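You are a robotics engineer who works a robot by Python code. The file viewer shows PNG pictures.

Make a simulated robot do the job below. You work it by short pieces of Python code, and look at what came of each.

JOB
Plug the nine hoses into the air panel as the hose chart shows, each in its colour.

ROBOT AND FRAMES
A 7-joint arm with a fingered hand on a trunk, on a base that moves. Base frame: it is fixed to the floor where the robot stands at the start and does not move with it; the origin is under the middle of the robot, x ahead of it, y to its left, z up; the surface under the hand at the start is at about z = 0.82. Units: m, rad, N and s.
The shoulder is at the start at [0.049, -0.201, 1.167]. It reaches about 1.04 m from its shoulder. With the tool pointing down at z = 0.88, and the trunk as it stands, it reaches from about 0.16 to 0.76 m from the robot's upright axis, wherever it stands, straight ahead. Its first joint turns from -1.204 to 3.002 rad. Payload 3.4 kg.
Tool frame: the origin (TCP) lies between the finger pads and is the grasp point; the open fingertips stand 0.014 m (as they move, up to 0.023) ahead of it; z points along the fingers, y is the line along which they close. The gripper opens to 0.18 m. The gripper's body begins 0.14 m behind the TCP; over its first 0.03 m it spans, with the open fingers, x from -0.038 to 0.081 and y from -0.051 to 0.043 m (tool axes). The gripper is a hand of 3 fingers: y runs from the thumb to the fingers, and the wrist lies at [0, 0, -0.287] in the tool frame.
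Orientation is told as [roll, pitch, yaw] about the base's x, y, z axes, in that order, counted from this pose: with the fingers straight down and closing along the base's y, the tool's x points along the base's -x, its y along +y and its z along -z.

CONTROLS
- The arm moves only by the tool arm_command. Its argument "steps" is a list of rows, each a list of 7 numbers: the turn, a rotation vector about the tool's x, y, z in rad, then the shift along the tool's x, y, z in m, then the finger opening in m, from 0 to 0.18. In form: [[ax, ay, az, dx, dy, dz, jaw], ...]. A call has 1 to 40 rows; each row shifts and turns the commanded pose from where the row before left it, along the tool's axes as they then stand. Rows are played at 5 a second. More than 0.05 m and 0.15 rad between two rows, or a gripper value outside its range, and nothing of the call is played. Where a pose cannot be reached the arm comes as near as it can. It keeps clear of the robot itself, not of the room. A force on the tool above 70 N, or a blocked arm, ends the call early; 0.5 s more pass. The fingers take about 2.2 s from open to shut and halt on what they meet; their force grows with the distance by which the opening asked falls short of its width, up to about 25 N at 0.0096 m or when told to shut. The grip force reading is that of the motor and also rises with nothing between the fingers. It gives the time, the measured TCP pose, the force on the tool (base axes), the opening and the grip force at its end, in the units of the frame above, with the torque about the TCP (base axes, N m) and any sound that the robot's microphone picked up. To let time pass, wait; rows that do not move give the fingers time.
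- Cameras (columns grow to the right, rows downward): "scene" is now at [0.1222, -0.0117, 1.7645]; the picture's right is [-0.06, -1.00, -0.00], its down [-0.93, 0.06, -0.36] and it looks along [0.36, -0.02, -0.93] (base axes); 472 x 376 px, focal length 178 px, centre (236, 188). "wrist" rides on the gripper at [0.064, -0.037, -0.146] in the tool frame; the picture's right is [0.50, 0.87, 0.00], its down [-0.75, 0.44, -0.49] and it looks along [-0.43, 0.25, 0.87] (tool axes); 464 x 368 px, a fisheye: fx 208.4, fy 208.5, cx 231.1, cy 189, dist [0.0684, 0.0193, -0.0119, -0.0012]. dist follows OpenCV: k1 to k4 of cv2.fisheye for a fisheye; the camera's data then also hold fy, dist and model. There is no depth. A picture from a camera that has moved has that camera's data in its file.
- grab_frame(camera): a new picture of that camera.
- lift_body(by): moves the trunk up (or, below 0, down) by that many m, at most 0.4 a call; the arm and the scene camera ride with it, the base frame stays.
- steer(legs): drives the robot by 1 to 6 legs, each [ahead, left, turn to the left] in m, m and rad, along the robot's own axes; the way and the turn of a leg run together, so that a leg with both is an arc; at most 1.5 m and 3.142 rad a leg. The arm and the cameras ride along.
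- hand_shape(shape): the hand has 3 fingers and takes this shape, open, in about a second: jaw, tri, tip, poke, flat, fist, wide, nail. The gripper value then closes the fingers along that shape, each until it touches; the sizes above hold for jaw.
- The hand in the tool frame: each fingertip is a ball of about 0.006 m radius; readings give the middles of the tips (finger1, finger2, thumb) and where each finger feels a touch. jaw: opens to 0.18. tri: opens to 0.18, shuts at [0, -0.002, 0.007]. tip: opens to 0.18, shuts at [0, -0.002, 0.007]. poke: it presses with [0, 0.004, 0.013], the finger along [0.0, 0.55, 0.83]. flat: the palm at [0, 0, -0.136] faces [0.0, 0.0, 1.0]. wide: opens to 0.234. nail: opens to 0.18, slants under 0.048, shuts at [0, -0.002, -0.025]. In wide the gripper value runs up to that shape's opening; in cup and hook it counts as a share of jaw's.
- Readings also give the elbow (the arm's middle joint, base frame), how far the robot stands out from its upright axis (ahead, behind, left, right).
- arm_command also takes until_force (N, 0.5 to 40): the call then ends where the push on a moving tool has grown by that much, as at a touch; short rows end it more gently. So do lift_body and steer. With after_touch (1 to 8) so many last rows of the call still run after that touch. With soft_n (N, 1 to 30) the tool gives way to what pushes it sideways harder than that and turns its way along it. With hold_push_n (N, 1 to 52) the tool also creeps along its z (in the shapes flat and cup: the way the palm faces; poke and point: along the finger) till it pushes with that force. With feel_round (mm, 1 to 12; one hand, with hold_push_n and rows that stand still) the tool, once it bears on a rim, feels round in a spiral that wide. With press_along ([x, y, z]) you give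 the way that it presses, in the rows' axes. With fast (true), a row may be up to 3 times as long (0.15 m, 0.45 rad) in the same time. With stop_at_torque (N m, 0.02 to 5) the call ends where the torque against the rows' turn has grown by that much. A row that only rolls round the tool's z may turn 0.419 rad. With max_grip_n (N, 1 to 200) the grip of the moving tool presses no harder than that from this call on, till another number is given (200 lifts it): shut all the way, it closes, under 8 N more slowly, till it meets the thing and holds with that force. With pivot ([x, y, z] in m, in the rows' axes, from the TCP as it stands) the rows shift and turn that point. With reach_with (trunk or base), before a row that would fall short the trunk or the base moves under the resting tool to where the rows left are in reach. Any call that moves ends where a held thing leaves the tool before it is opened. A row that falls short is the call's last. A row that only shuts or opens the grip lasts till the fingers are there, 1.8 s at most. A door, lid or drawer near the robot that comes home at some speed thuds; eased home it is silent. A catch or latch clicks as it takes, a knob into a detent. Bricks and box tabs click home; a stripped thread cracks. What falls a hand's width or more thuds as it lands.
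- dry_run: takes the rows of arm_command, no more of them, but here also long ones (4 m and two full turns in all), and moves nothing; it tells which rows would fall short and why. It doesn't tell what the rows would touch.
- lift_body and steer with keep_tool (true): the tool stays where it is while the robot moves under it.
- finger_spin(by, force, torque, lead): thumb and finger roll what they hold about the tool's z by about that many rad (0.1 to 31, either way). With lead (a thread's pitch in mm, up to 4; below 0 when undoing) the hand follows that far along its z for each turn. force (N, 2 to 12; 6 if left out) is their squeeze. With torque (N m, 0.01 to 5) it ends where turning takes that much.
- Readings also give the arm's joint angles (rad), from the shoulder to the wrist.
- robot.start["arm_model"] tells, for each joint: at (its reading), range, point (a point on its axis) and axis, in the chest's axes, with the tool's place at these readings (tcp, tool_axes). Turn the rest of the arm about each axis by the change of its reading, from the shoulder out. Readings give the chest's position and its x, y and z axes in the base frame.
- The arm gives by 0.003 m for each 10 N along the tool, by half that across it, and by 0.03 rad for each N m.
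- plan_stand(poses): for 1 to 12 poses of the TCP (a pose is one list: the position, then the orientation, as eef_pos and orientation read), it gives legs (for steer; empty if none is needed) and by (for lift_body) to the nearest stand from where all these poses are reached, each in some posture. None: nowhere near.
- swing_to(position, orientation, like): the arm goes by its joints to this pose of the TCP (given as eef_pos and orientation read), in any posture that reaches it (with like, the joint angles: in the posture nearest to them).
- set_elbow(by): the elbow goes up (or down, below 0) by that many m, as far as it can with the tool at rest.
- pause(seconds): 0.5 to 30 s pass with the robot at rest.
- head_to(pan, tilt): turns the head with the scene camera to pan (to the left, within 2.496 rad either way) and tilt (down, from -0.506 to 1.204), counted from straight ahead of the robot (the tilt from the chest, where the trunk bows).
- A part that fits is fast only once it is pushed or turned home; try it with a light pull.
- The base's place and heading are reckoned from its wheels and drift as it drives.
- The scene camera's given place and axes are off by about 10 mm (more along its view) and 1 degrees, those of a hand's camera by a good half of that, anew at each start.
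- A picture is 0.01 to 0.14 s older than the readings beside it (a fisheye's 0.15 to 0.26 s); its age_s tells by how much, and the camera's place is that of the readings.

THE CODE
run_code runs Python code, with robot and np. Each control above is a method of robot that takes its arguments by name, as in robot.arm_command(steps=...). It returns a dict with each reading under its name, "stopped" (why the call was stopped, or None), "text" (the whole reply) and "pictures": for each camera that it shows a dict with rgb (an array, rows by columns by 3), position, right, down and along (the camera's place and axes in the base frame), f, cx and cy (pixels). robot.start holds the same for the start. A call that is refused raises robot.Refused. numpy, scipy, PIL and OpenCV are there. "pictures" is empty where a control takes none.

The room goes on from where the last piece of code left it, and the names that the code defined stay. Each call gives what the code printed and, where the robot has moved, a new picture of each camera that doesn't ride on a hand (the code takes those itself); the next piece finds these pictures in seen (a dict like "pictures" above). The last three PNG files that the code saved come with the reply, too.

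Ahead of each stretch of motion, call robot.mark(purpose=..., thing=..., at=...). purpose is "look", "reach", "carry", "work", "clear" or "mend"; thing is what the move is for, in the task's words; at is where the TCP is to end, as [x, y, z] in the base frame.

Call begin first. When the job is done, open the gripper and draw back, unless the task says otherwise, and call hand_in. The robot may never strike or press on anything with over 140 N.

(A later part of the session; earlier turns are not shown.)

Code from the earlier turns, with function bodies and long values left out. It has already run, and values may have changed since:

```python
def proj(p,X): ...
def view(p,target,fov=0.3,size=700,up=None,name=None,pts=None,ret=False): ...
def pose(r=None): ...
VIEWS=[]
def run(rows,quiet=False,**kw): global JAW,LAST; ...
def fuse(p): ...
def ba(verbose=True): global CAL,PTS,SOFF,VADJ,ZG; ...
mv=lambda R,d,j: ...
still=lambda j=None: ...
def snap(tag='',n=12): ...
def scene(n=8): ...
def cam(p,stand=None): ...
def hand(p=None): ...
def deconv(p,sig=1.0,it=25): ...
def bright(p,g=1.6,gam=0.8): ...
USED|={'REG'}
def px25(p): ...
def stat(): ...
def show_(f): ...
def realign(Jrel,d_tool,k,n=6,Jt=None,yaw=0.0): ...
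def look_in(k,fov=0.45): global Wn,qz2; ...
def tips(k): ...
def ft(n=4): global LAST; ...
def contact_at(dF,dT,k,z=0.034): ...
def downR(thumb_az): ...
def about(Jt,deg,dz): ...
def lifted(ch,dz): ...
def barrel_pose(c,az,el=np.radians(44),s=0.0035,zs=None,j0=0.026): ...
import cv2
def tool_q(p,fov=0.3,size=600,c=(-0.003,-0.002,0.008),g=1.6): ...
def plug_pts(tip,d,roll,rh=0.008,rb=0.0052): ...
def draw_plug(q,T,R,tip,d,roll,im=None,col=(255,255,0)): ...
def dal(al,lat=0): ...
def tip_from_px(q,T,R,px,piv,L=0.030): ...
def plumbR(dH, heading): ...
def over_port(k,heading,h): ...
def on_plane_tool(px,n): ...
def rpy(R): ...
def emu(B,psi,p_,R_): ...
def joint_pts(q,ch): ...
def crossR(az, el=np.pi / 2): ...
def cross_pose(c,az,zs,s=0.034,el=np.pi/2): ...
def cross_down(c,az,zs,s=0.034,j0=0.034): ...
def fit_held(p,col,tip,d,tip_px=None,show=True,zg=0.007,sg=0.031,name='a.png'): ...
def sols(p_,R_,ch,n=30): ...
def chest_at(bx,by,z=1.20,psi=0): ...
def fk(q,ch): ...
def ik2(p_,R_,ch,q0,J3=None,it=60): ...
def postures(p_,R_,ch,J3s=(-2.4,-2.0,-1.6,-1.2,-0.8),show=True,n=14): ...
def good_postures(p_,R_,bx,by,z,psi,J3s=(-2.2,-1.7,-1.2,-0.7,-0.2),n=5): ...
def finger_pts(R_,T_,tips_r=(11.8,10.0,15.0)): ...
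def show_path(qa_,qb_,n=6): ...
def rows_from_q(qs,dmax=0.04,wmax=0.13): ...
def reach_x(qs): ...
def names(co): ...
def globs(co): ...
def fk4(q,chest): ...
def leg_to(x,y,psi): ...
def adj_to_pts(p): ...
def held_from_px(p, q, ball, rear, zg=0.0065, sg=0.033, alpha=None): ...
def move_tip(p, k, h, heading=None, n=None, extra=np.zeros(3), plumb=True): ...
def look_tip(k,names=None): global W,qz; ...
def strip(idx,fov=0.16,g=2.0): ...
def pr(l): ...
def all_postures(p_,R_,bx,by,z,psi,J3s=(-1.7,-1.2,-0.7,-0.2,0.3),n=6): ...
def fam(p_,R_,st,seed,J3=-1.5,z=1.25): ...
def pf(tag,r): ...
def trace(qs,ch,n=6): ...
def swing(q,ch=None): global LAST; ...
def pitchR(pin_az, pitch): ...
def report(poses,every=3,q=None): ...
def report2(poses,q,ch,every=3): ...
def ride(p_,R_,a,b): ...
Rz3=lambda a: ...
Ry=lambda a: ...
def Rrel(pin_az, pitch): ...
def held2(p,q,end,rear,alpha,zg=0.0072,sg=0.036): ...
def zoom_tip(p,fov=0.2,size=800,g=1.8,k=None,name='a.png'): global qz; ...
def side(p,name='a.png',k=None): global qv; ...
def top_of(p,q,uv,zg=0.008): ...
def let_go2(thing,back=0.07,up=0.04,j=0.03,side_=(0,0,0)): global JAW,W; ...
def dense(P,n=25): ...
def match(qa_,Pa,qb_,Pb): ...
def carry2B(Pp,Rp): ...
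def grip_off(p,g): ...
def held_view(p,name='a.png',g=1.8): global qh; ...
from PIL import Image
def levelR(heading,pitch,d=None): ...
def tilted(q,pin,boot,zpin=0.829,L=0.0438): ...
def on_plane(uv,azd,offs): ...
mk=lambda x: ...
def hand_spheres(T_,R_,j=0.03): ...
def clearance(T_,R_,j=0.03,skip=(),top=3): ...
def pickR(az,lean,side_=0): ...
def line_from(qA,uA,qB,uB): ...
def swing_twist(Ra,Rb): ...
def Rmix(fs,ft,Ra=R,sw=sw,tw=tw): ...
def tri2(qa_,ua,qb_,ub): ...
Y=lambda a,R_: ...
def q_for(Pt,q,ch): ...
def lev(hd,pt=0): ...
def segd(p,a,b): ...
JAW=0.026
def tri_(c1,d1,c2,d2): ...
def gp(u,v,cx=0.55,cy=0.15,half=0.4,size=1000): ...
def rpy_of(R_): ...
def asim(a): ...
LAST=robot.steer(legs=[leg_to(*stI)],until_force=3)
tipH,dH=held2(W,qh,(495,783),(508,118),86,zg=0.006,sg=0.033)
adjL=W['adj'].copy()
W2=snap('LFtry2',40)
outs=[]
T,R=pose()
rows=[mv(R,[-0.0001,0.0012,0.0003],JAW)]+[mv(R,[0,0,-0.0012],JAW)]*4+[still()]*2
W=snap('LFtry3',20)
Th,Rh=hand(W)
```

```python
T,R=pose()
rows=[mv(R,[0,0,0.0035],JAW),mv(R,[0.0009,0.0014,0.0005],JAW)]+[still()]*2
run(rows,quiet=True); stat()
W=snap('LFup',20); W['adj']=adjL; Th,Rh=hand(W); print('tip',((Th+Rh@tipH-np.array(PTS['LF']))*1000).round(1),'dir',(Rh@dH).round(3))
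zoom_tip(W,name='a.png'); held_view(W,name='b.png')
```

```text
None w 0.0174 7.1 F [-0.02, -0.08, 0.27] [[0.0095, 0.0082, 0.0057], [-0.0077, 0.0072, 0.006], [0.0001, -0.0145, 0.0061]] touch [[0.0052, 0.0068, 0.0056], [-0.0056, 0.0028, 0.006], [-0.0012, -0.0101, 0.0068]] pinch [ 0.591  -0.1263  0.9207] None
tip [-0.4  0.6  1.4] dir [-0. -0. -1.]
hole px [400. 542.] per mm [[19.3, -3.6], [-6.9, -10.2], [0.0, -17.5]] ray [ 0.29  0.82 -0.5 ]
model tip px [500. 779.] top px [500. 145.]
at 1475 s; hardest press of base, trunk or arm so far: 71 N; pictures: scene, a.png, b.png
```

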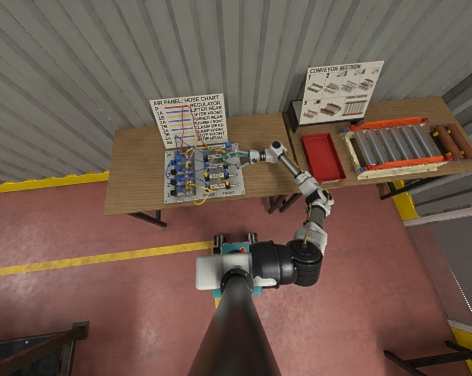

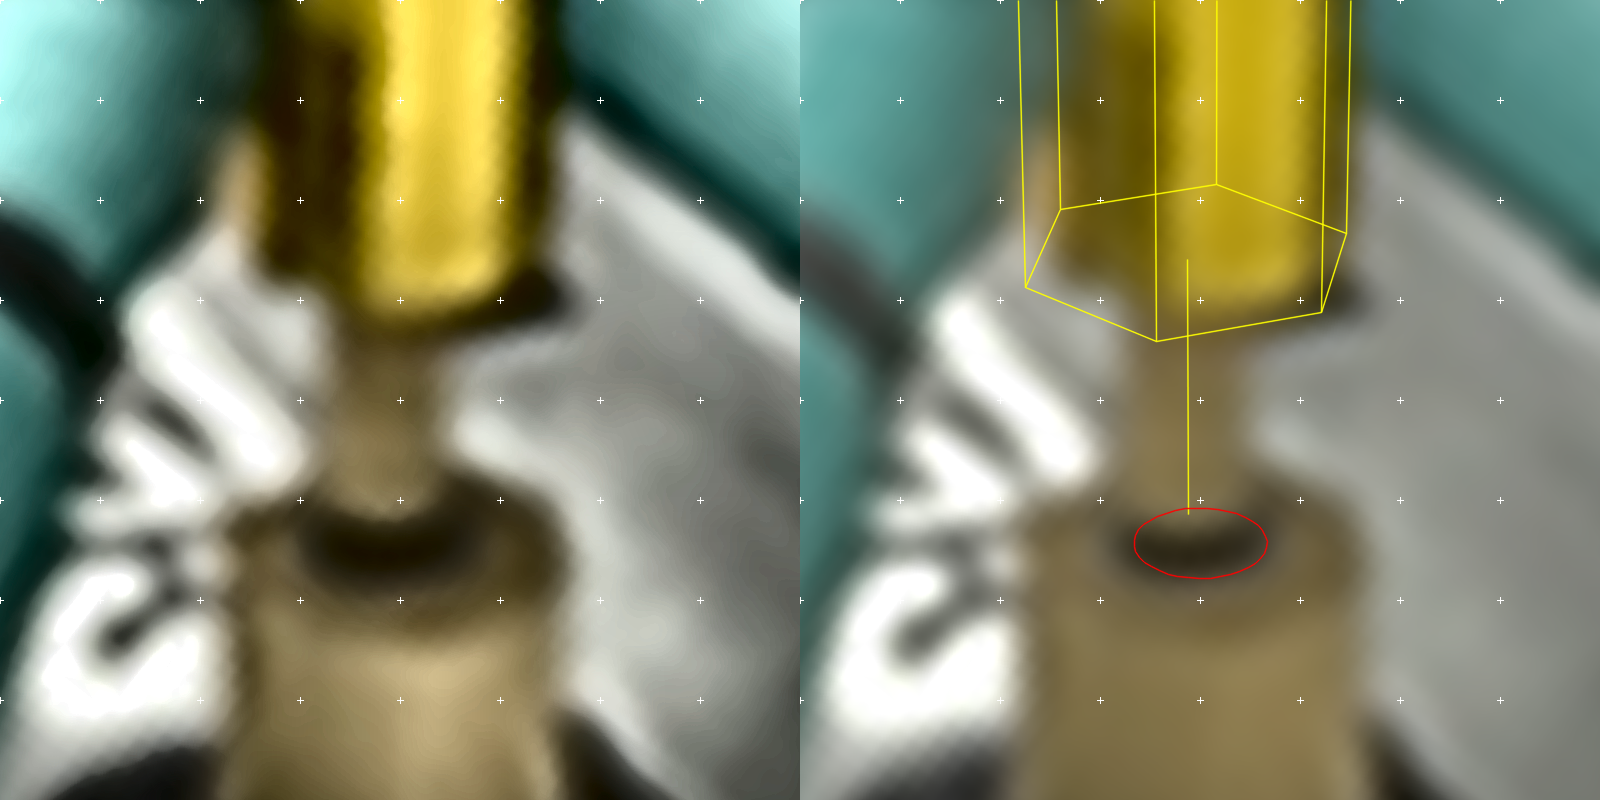

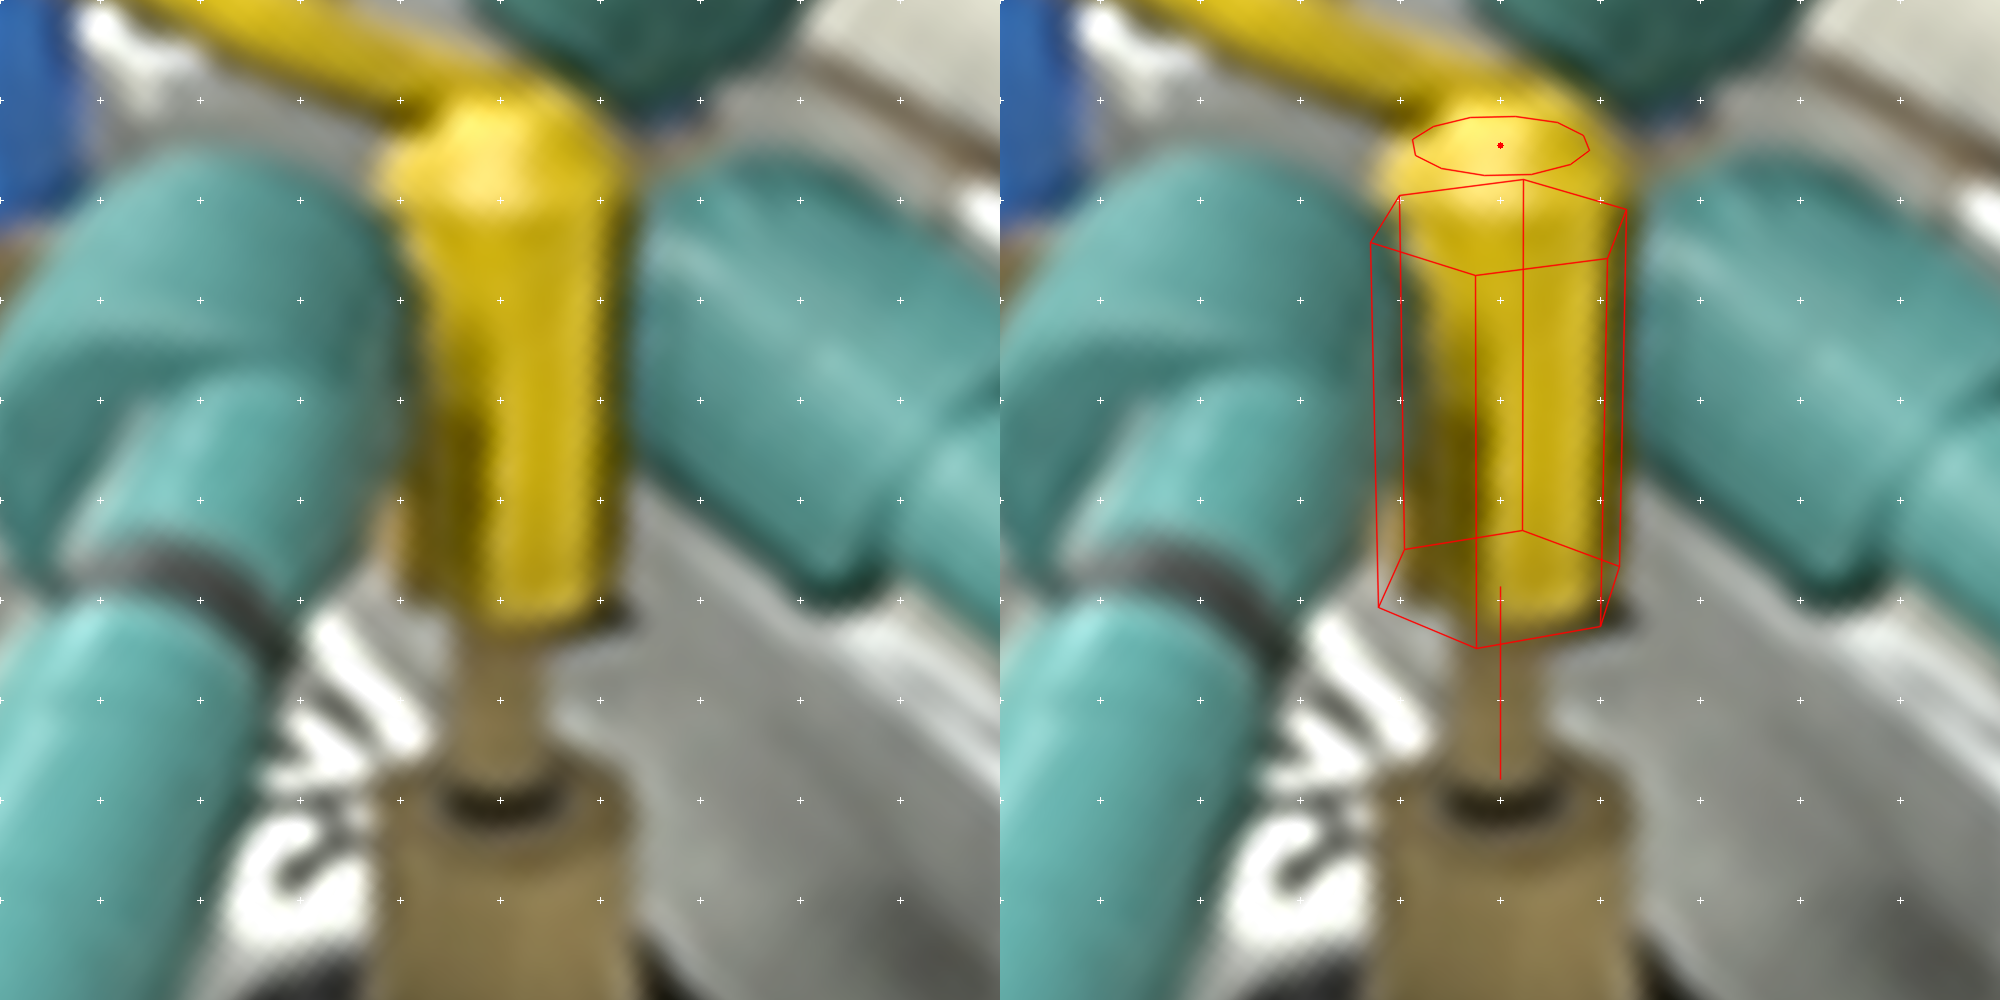

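```python
T,R=pose()
rows=[mv(R,[0.0003,0.0003,-0.001],JAW)]+[mv(R,[0,0,-0.0012],JAW)]*6+[still()]*2
run(rows,quiet=True,until_force=2.5); stat()
W=snap('LFtry4',20); W['adj']=adjL; Th,Rh=hand(W); print('tip',((Th+Rh@tipH-np.array(PTS['LF']))*1000).round(1),'dir',(Rh@dH).round(3))
zoom_tip(W,name='a.png'); side(W,name='b.png')
```

```text
stopped in row 9: the force on the tool changed by as much as was asked; the commanded pose now lies on the row's line, as far along as the tool got w 0.0165 9.1 F [0.4, 0.28, 2.34] [[0.0095, 0.0082, 0.0057], [-0.0066, 0.0064, 0.0059], [0.0001, -0.0145, 0.0061]] touch [[0.0054, 0.0065, 0.0062], [-0.0062, 0.005, 0.006], [-0.0014, -0.0107, 0.0082]] pinch [ 0.5925 -0.1248  0.9141] None
tip [-0.   2.1 -4.9] dir [-0.     0.001 -1.   ]
hole px [400. 548.] per mm [[19.7, -3.6], [-7.0, -10.0], [0.0, -18.2]] ray [ 0.3   0.83 -0.47]
hole px [450. 652.] per mm [[10.5, -1.9], [-3.7, -5.3], [0.0, -9.7]]
at 1477 s; hardest press of base, trunk or arm so far: 71 N; pictures: scene, a.png, b.png
```

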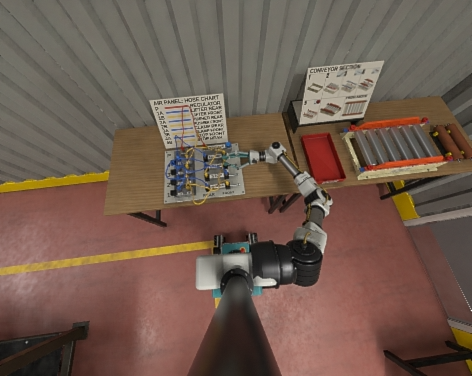

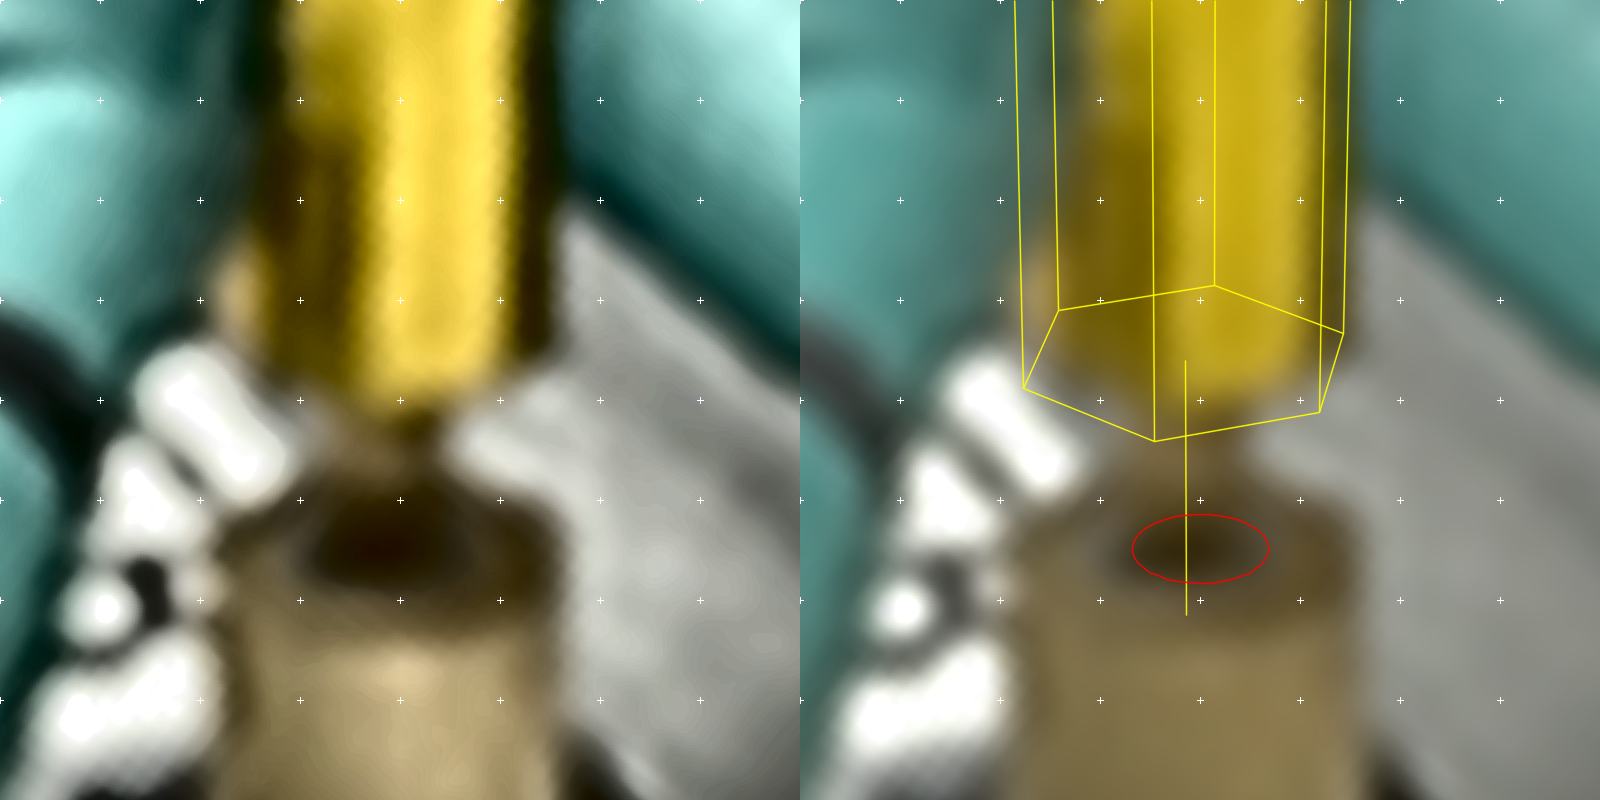

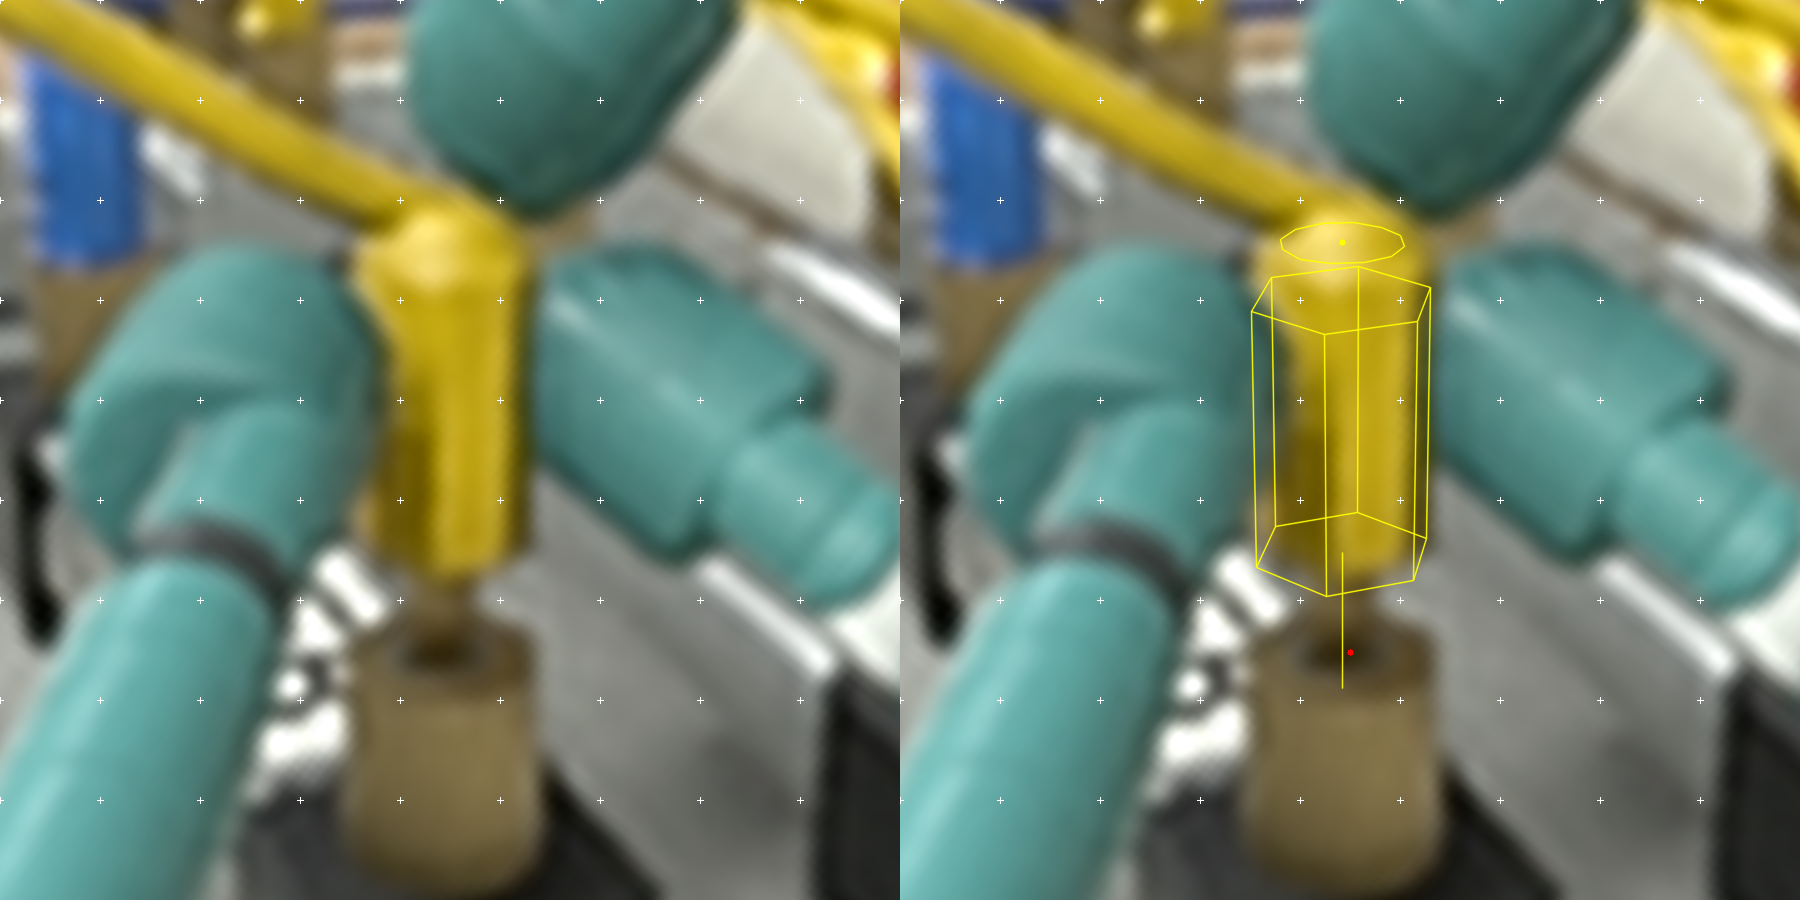

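```python
T,R=pose(); JAW=0.006
rows=[mv(R,[0,-0.0002,-0.001],JAW)]*2+[mv(R,[0,0,-0.0015],JAW)]*9+[still()]*2
run(rows,quiet=True,until_force=12,max_grip_n=15); stat()
W=snap('LFpush'); W['adj']=adjL; Th,Rh=hand(W); print('tip',((Th+Rh@tipH-np.array(PTS['LF']))*1000).round(1),'dir',(Rh@dH).round(3))
side(W)
```

```text
stopped in row 12: the force on the tool changed by as much as was asked; the commanded pose now lies on the row's line, as far along as the tool got w 0.0175 15.1 F [-2.2, -0.9, 3.3] [[0.0092, 0.0079, 0.0055], [-0.0061, 0.0073, 0.0045], [0.0002, -0.0145, 0.0061]] touch [[0.0058, 0.0062, 0.0049], [-0.0042, 0.0036, 0.0059], [-0.0008, -0.0099, 0.0066]] pinch [ 0.5923 -0.1244  0.9102] None
tip [-0.3  2.8 -9.8] dir [-0.001  0.013 -1.   ]
hole px [450. 659.] per mm [[10.7, -1.8], [-3.8, -5.1], [0.0, -10.0]]
at 1480 s; hardest press of base, trunk or arm so far: 71 N; pictures: scene, a.png
```

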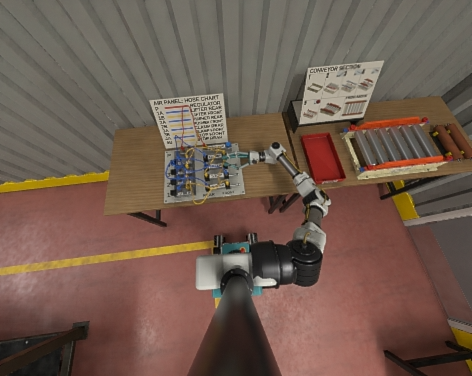

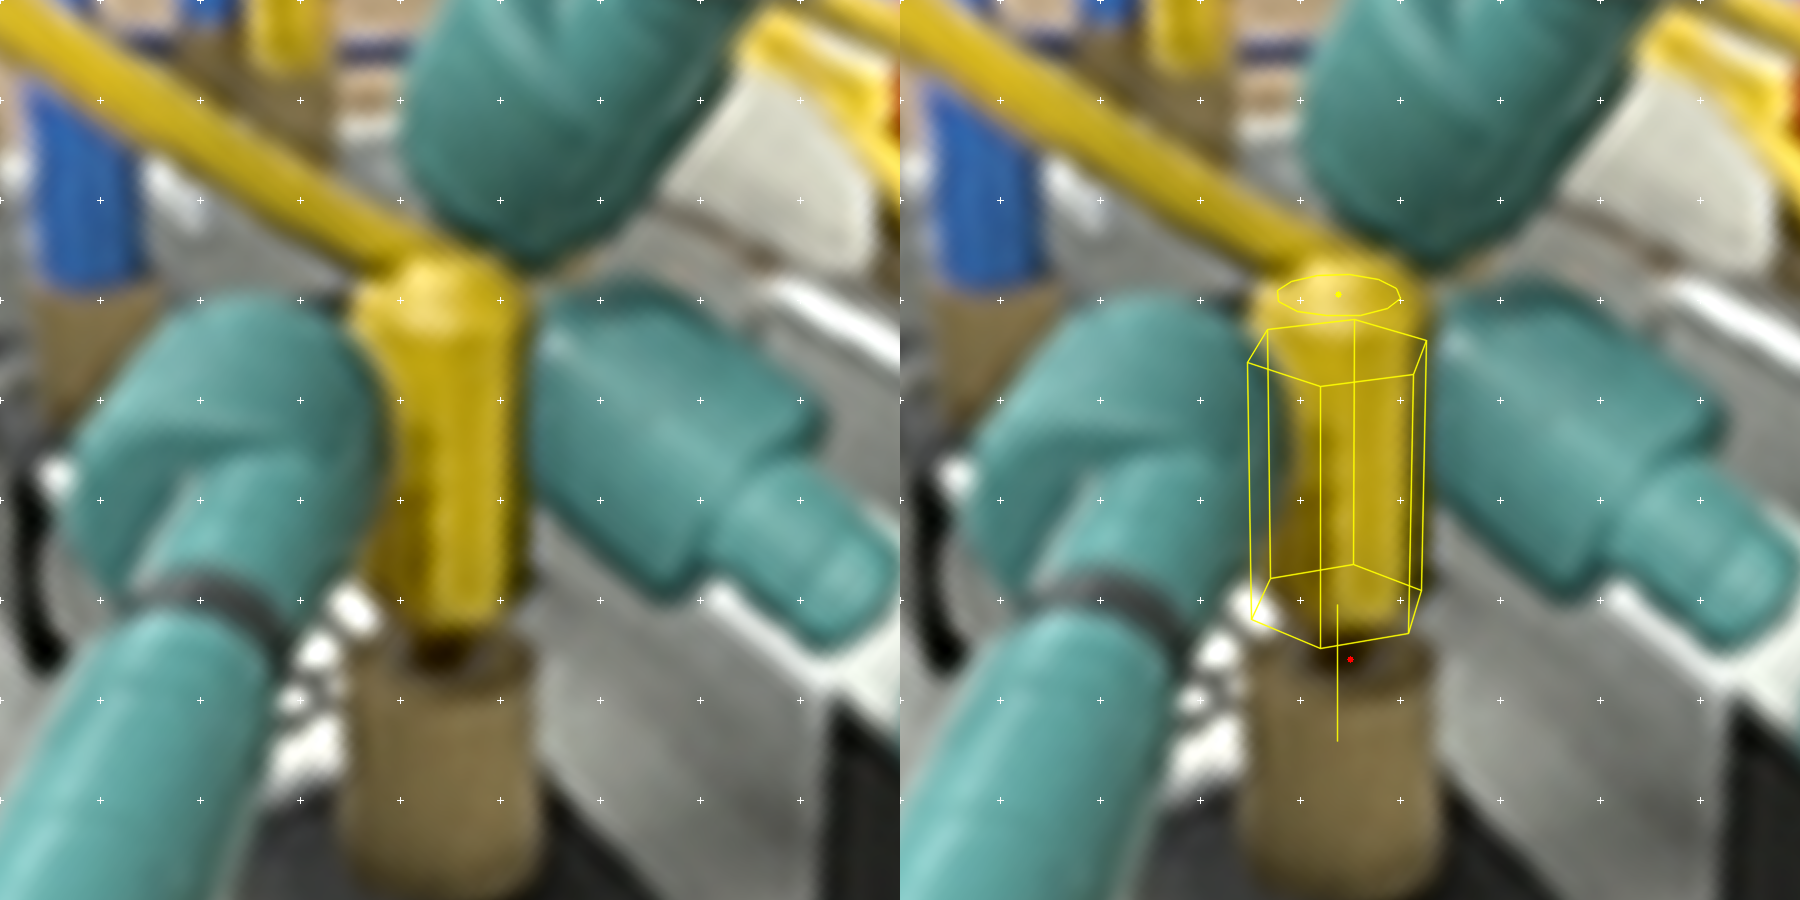

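```python
T,R=pose()
rows=[mv(R,[-0.0003,-0.0002,-0.0015],JAW)]*2+[mv(R,[0,0,-0.0015],JAW)]*4+[mv(R,[0,0,-0.001],JAW)]*5+[still()]*2
run(rows,quiet=True,until_force=17,max_grip_n=19); stat()
W=snap('LFpush2'); W['adj']=adjL; Th,Rh=hand(W); print('tip',((Th+Rh@tipH-np.array(PTS['LF']))*1000).round(1),'dir',(Rh@dH).round(3))
side(W)
```

```text
stopped in row 11: the force on the tool changed by as much as was asked; the commanded pose now lies on the row's line, as far along as the tool got w 0.0166 19.2 F [-3.5, -1.3, 5.2] [[0.0094, 0.0073, 0.0062], [-0.0047, 0.007, 0.005], [0.0003, -0.0132, 0.0059]] touch [[0.0062, 0.006, 0.006], [-0.0046, 0.0038, 0.0046], [-0.0003, -0.0101, 0.0054]] pinch [ 0.5926 -0.1262  0.9089] None
tip [  0.3   2.2 -10.8] dir [-0.001  0.022 -1.   ]
hole px [450. 660.] per mm [[10.7, -1.7], [-3.6, -5.0], [0.0, -10.1]]
at 1483 s; hardest press of base, trunk or arm so far: 71 N; pictures: scene, a.png
```

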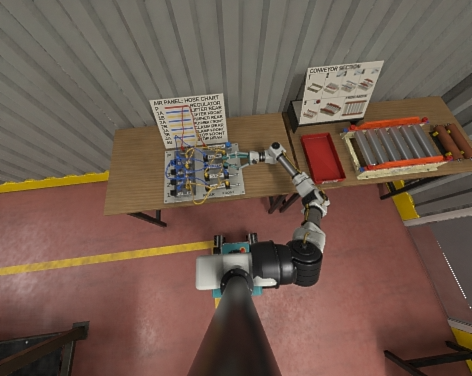

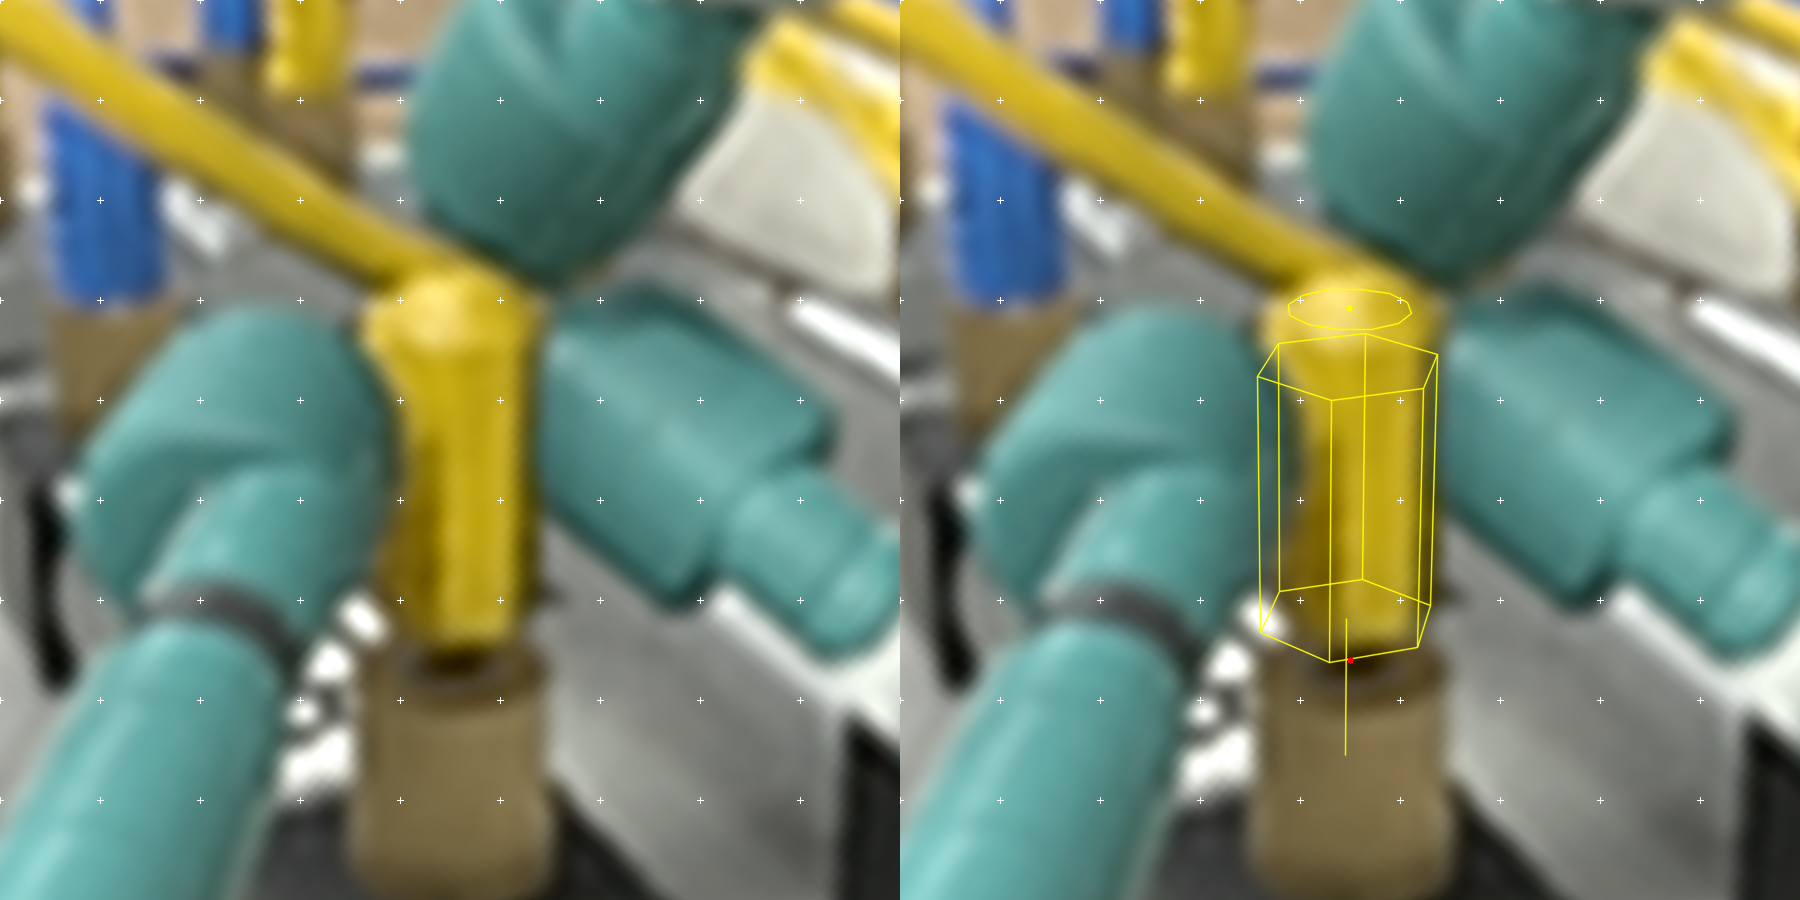

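```python
T,R=pose()
rows=[mv(R,[-0.0008,-0.0006,-0.001],JAW)]*2+[still()]*3
run(rows,quiet=True); stat(); print(LAST['wrist_torque'])
W=snap('LFpush3'); W['adj']=adjL; Th,Rh=hand(W); print('tip',((Th+Rh@tipH-np.array(PTS['LF']))*1000).round(1),'dir',(Rh@dH).round(3))
side(W)
```

```text
None w 0.0165 18.5 F [-1.01, -0.12, 7.68] [[0.0092, 0.0078, 0.0061], [-0.0039, 0.0085, 0.0048], [0.0003, -0.0132, 0.0059]] touch [[0.0065, 0.0056, 0.0064], [-0.0032, 0.0047, 0.0048], [-0.0003, -0.0097, 0.0057]] pinch [ 0.5903 -0.1259  0.9078] None
[0.07, 0.04, 0.02]
tip [ -0.6   1.9 -11.8] dir [-0.002  0.02  -1.   ]
hole px [450. 660.] per mm [[10.7, -1.8], [-3.8, -4.9], [0.0, -10.1]]
at 1484 s; hardest press of base, trunk or arm so far: 71 N; pictures: scene, a.png
```

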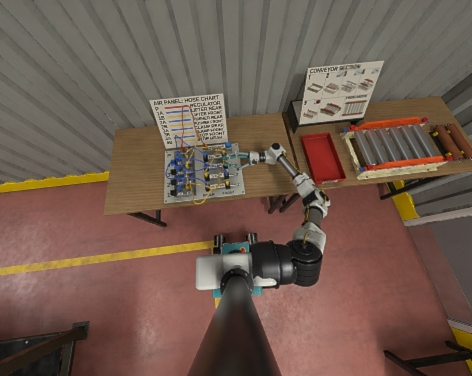

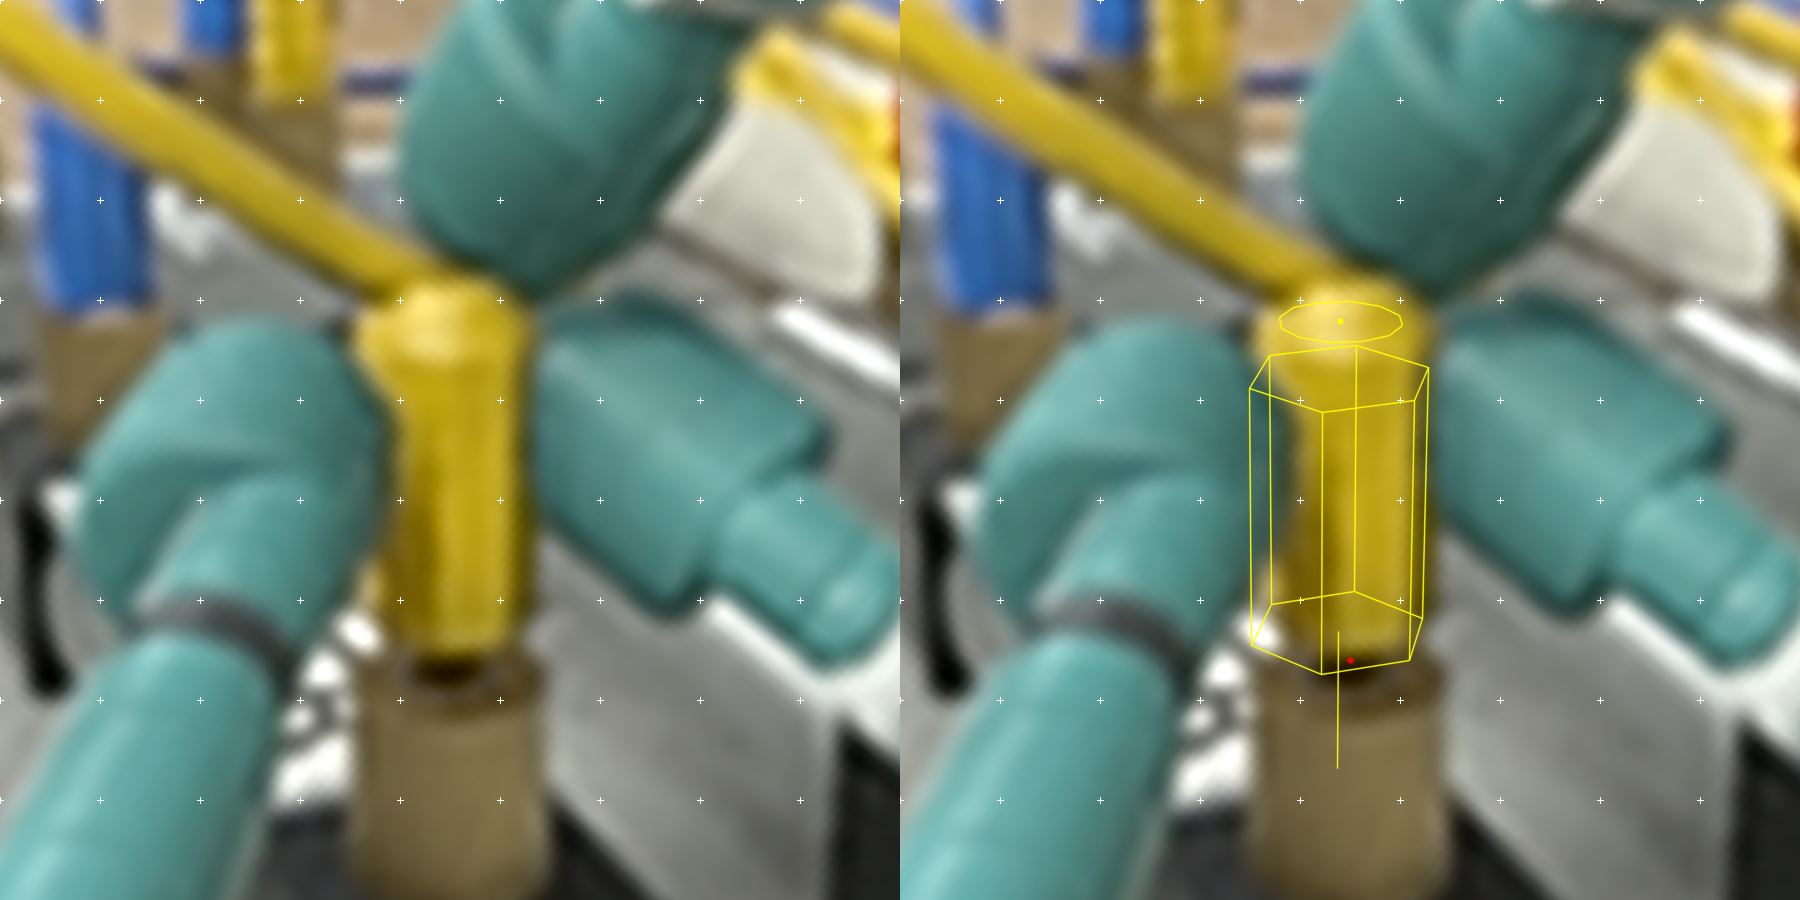

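```python
T,R=pose()
rows=[mv(R,[-0.0001,-0.00005,-0.001],JAW)]*8+[still()]*3
run(rows,quiet=True); stat(); print(LAST['wrist_torque'])
W=snap('LFpush4'); W['adj']=adjL; Th,Rh=hand(W); print('tip',((Th+Rh@tipH-np.array(PTS['LF']))*1000).round(1),'dir',(Rh@dH).round(3))
side(W)
```

```text
None w 0.0165 18.5 F [-0.8, 0.65, 10.47] [[0.0096, 0.0078, 0.0059], [-0.0039, 0.0085, 0.0048], [0.0003, -0.0132, 0.0059]] touch [[0.0076, 0.0068, 0.006], [-0.0033, 0.0051, 0.0042], [-0.0008, -0.01, 0.0056]] pinch [ 0.5884 -0.1254  0.9042] snap
[0.16, 0.02, 0.0]
tip [ -2.6   1.7 -16.1] dir [-0.     0.017 -1.   ]
hole px [450. 664.] per mm [[10.7, -1.7], [-3.9, -4.8], [0.0, -10.3]]
at 1486 s; hardest press of base, trunk or arm so far: 71 N; pictures: scene, a.png
```

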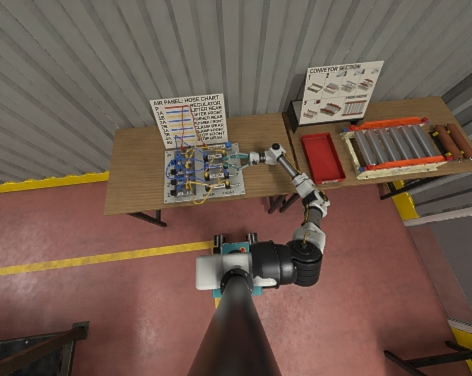

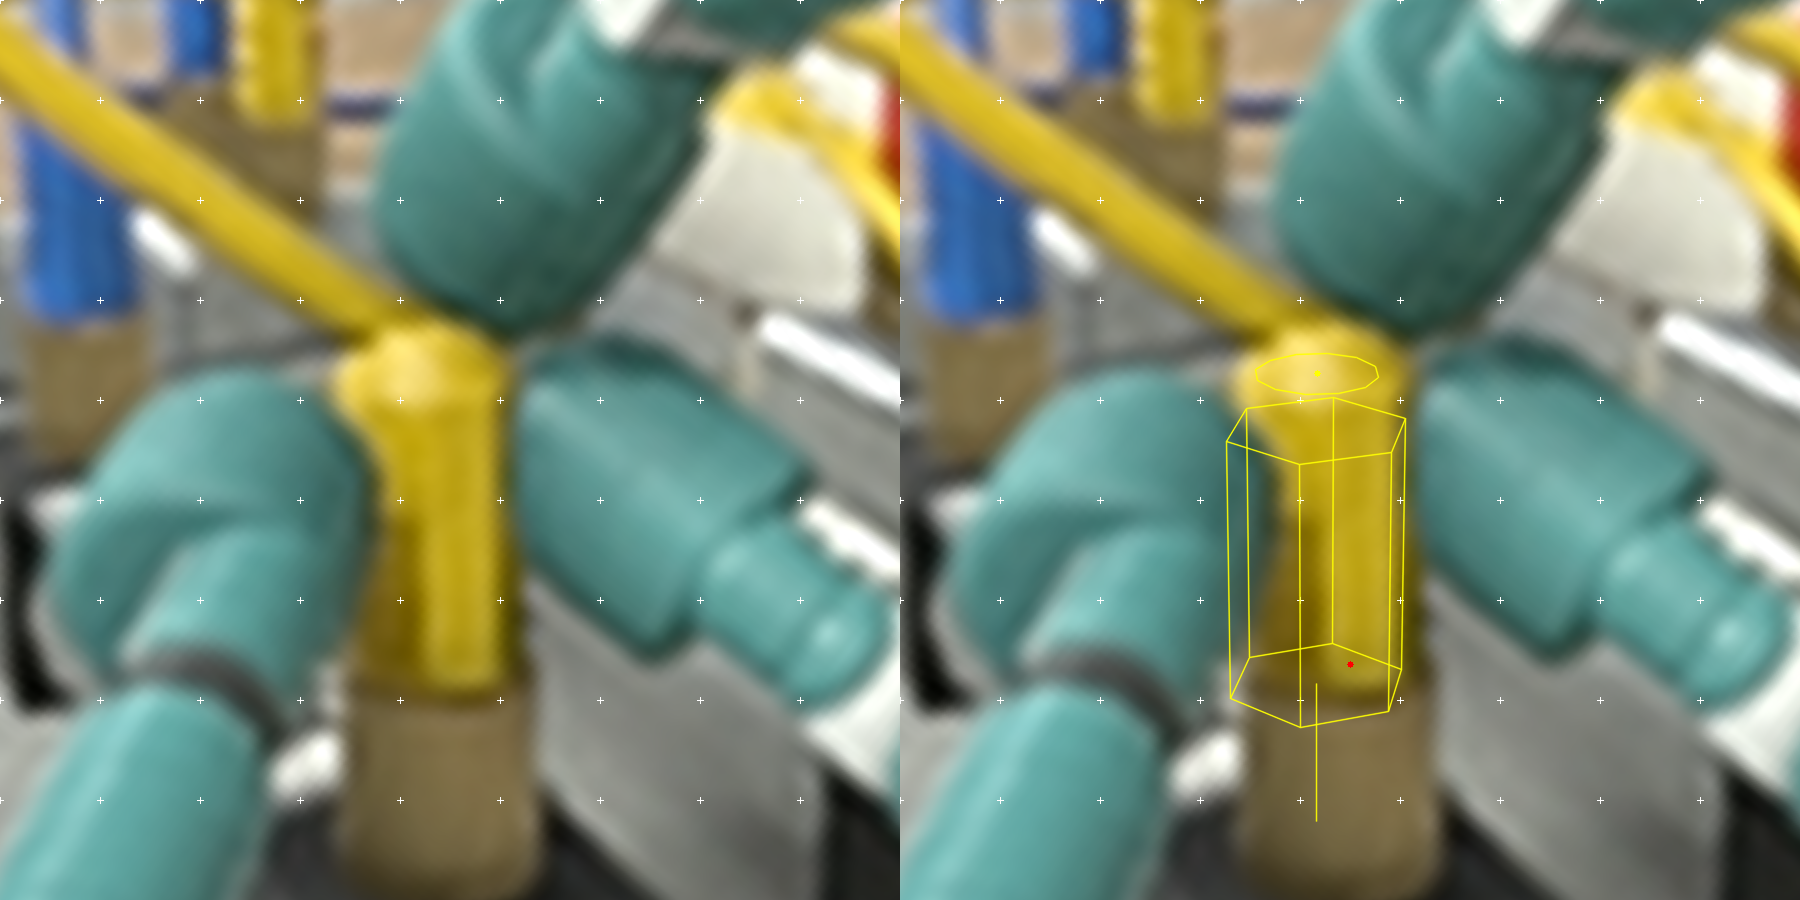

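```python
USED.add('LF')
Image.fromarray(cv2.resize(np.asarray(bright(cam(W),1.4)['rgb']).astype(np.uint8),None,fx=3,fy=3,interpolation=cv2.INTER_CUBIC)).save('a.png')
S3=scene(12); Image.fromarray(view(bright(deconv(cam(S3),0.7,10),1.3),[0.55,-0.08,0.92],fov=0.7,size=1100,up=[1,0,0])).save('b.png')
print(len(USED))
```

```text
18
at 1486 s; hardest press of base, trunk or arm so far: 71 N; pictures: a.png, b.png
```

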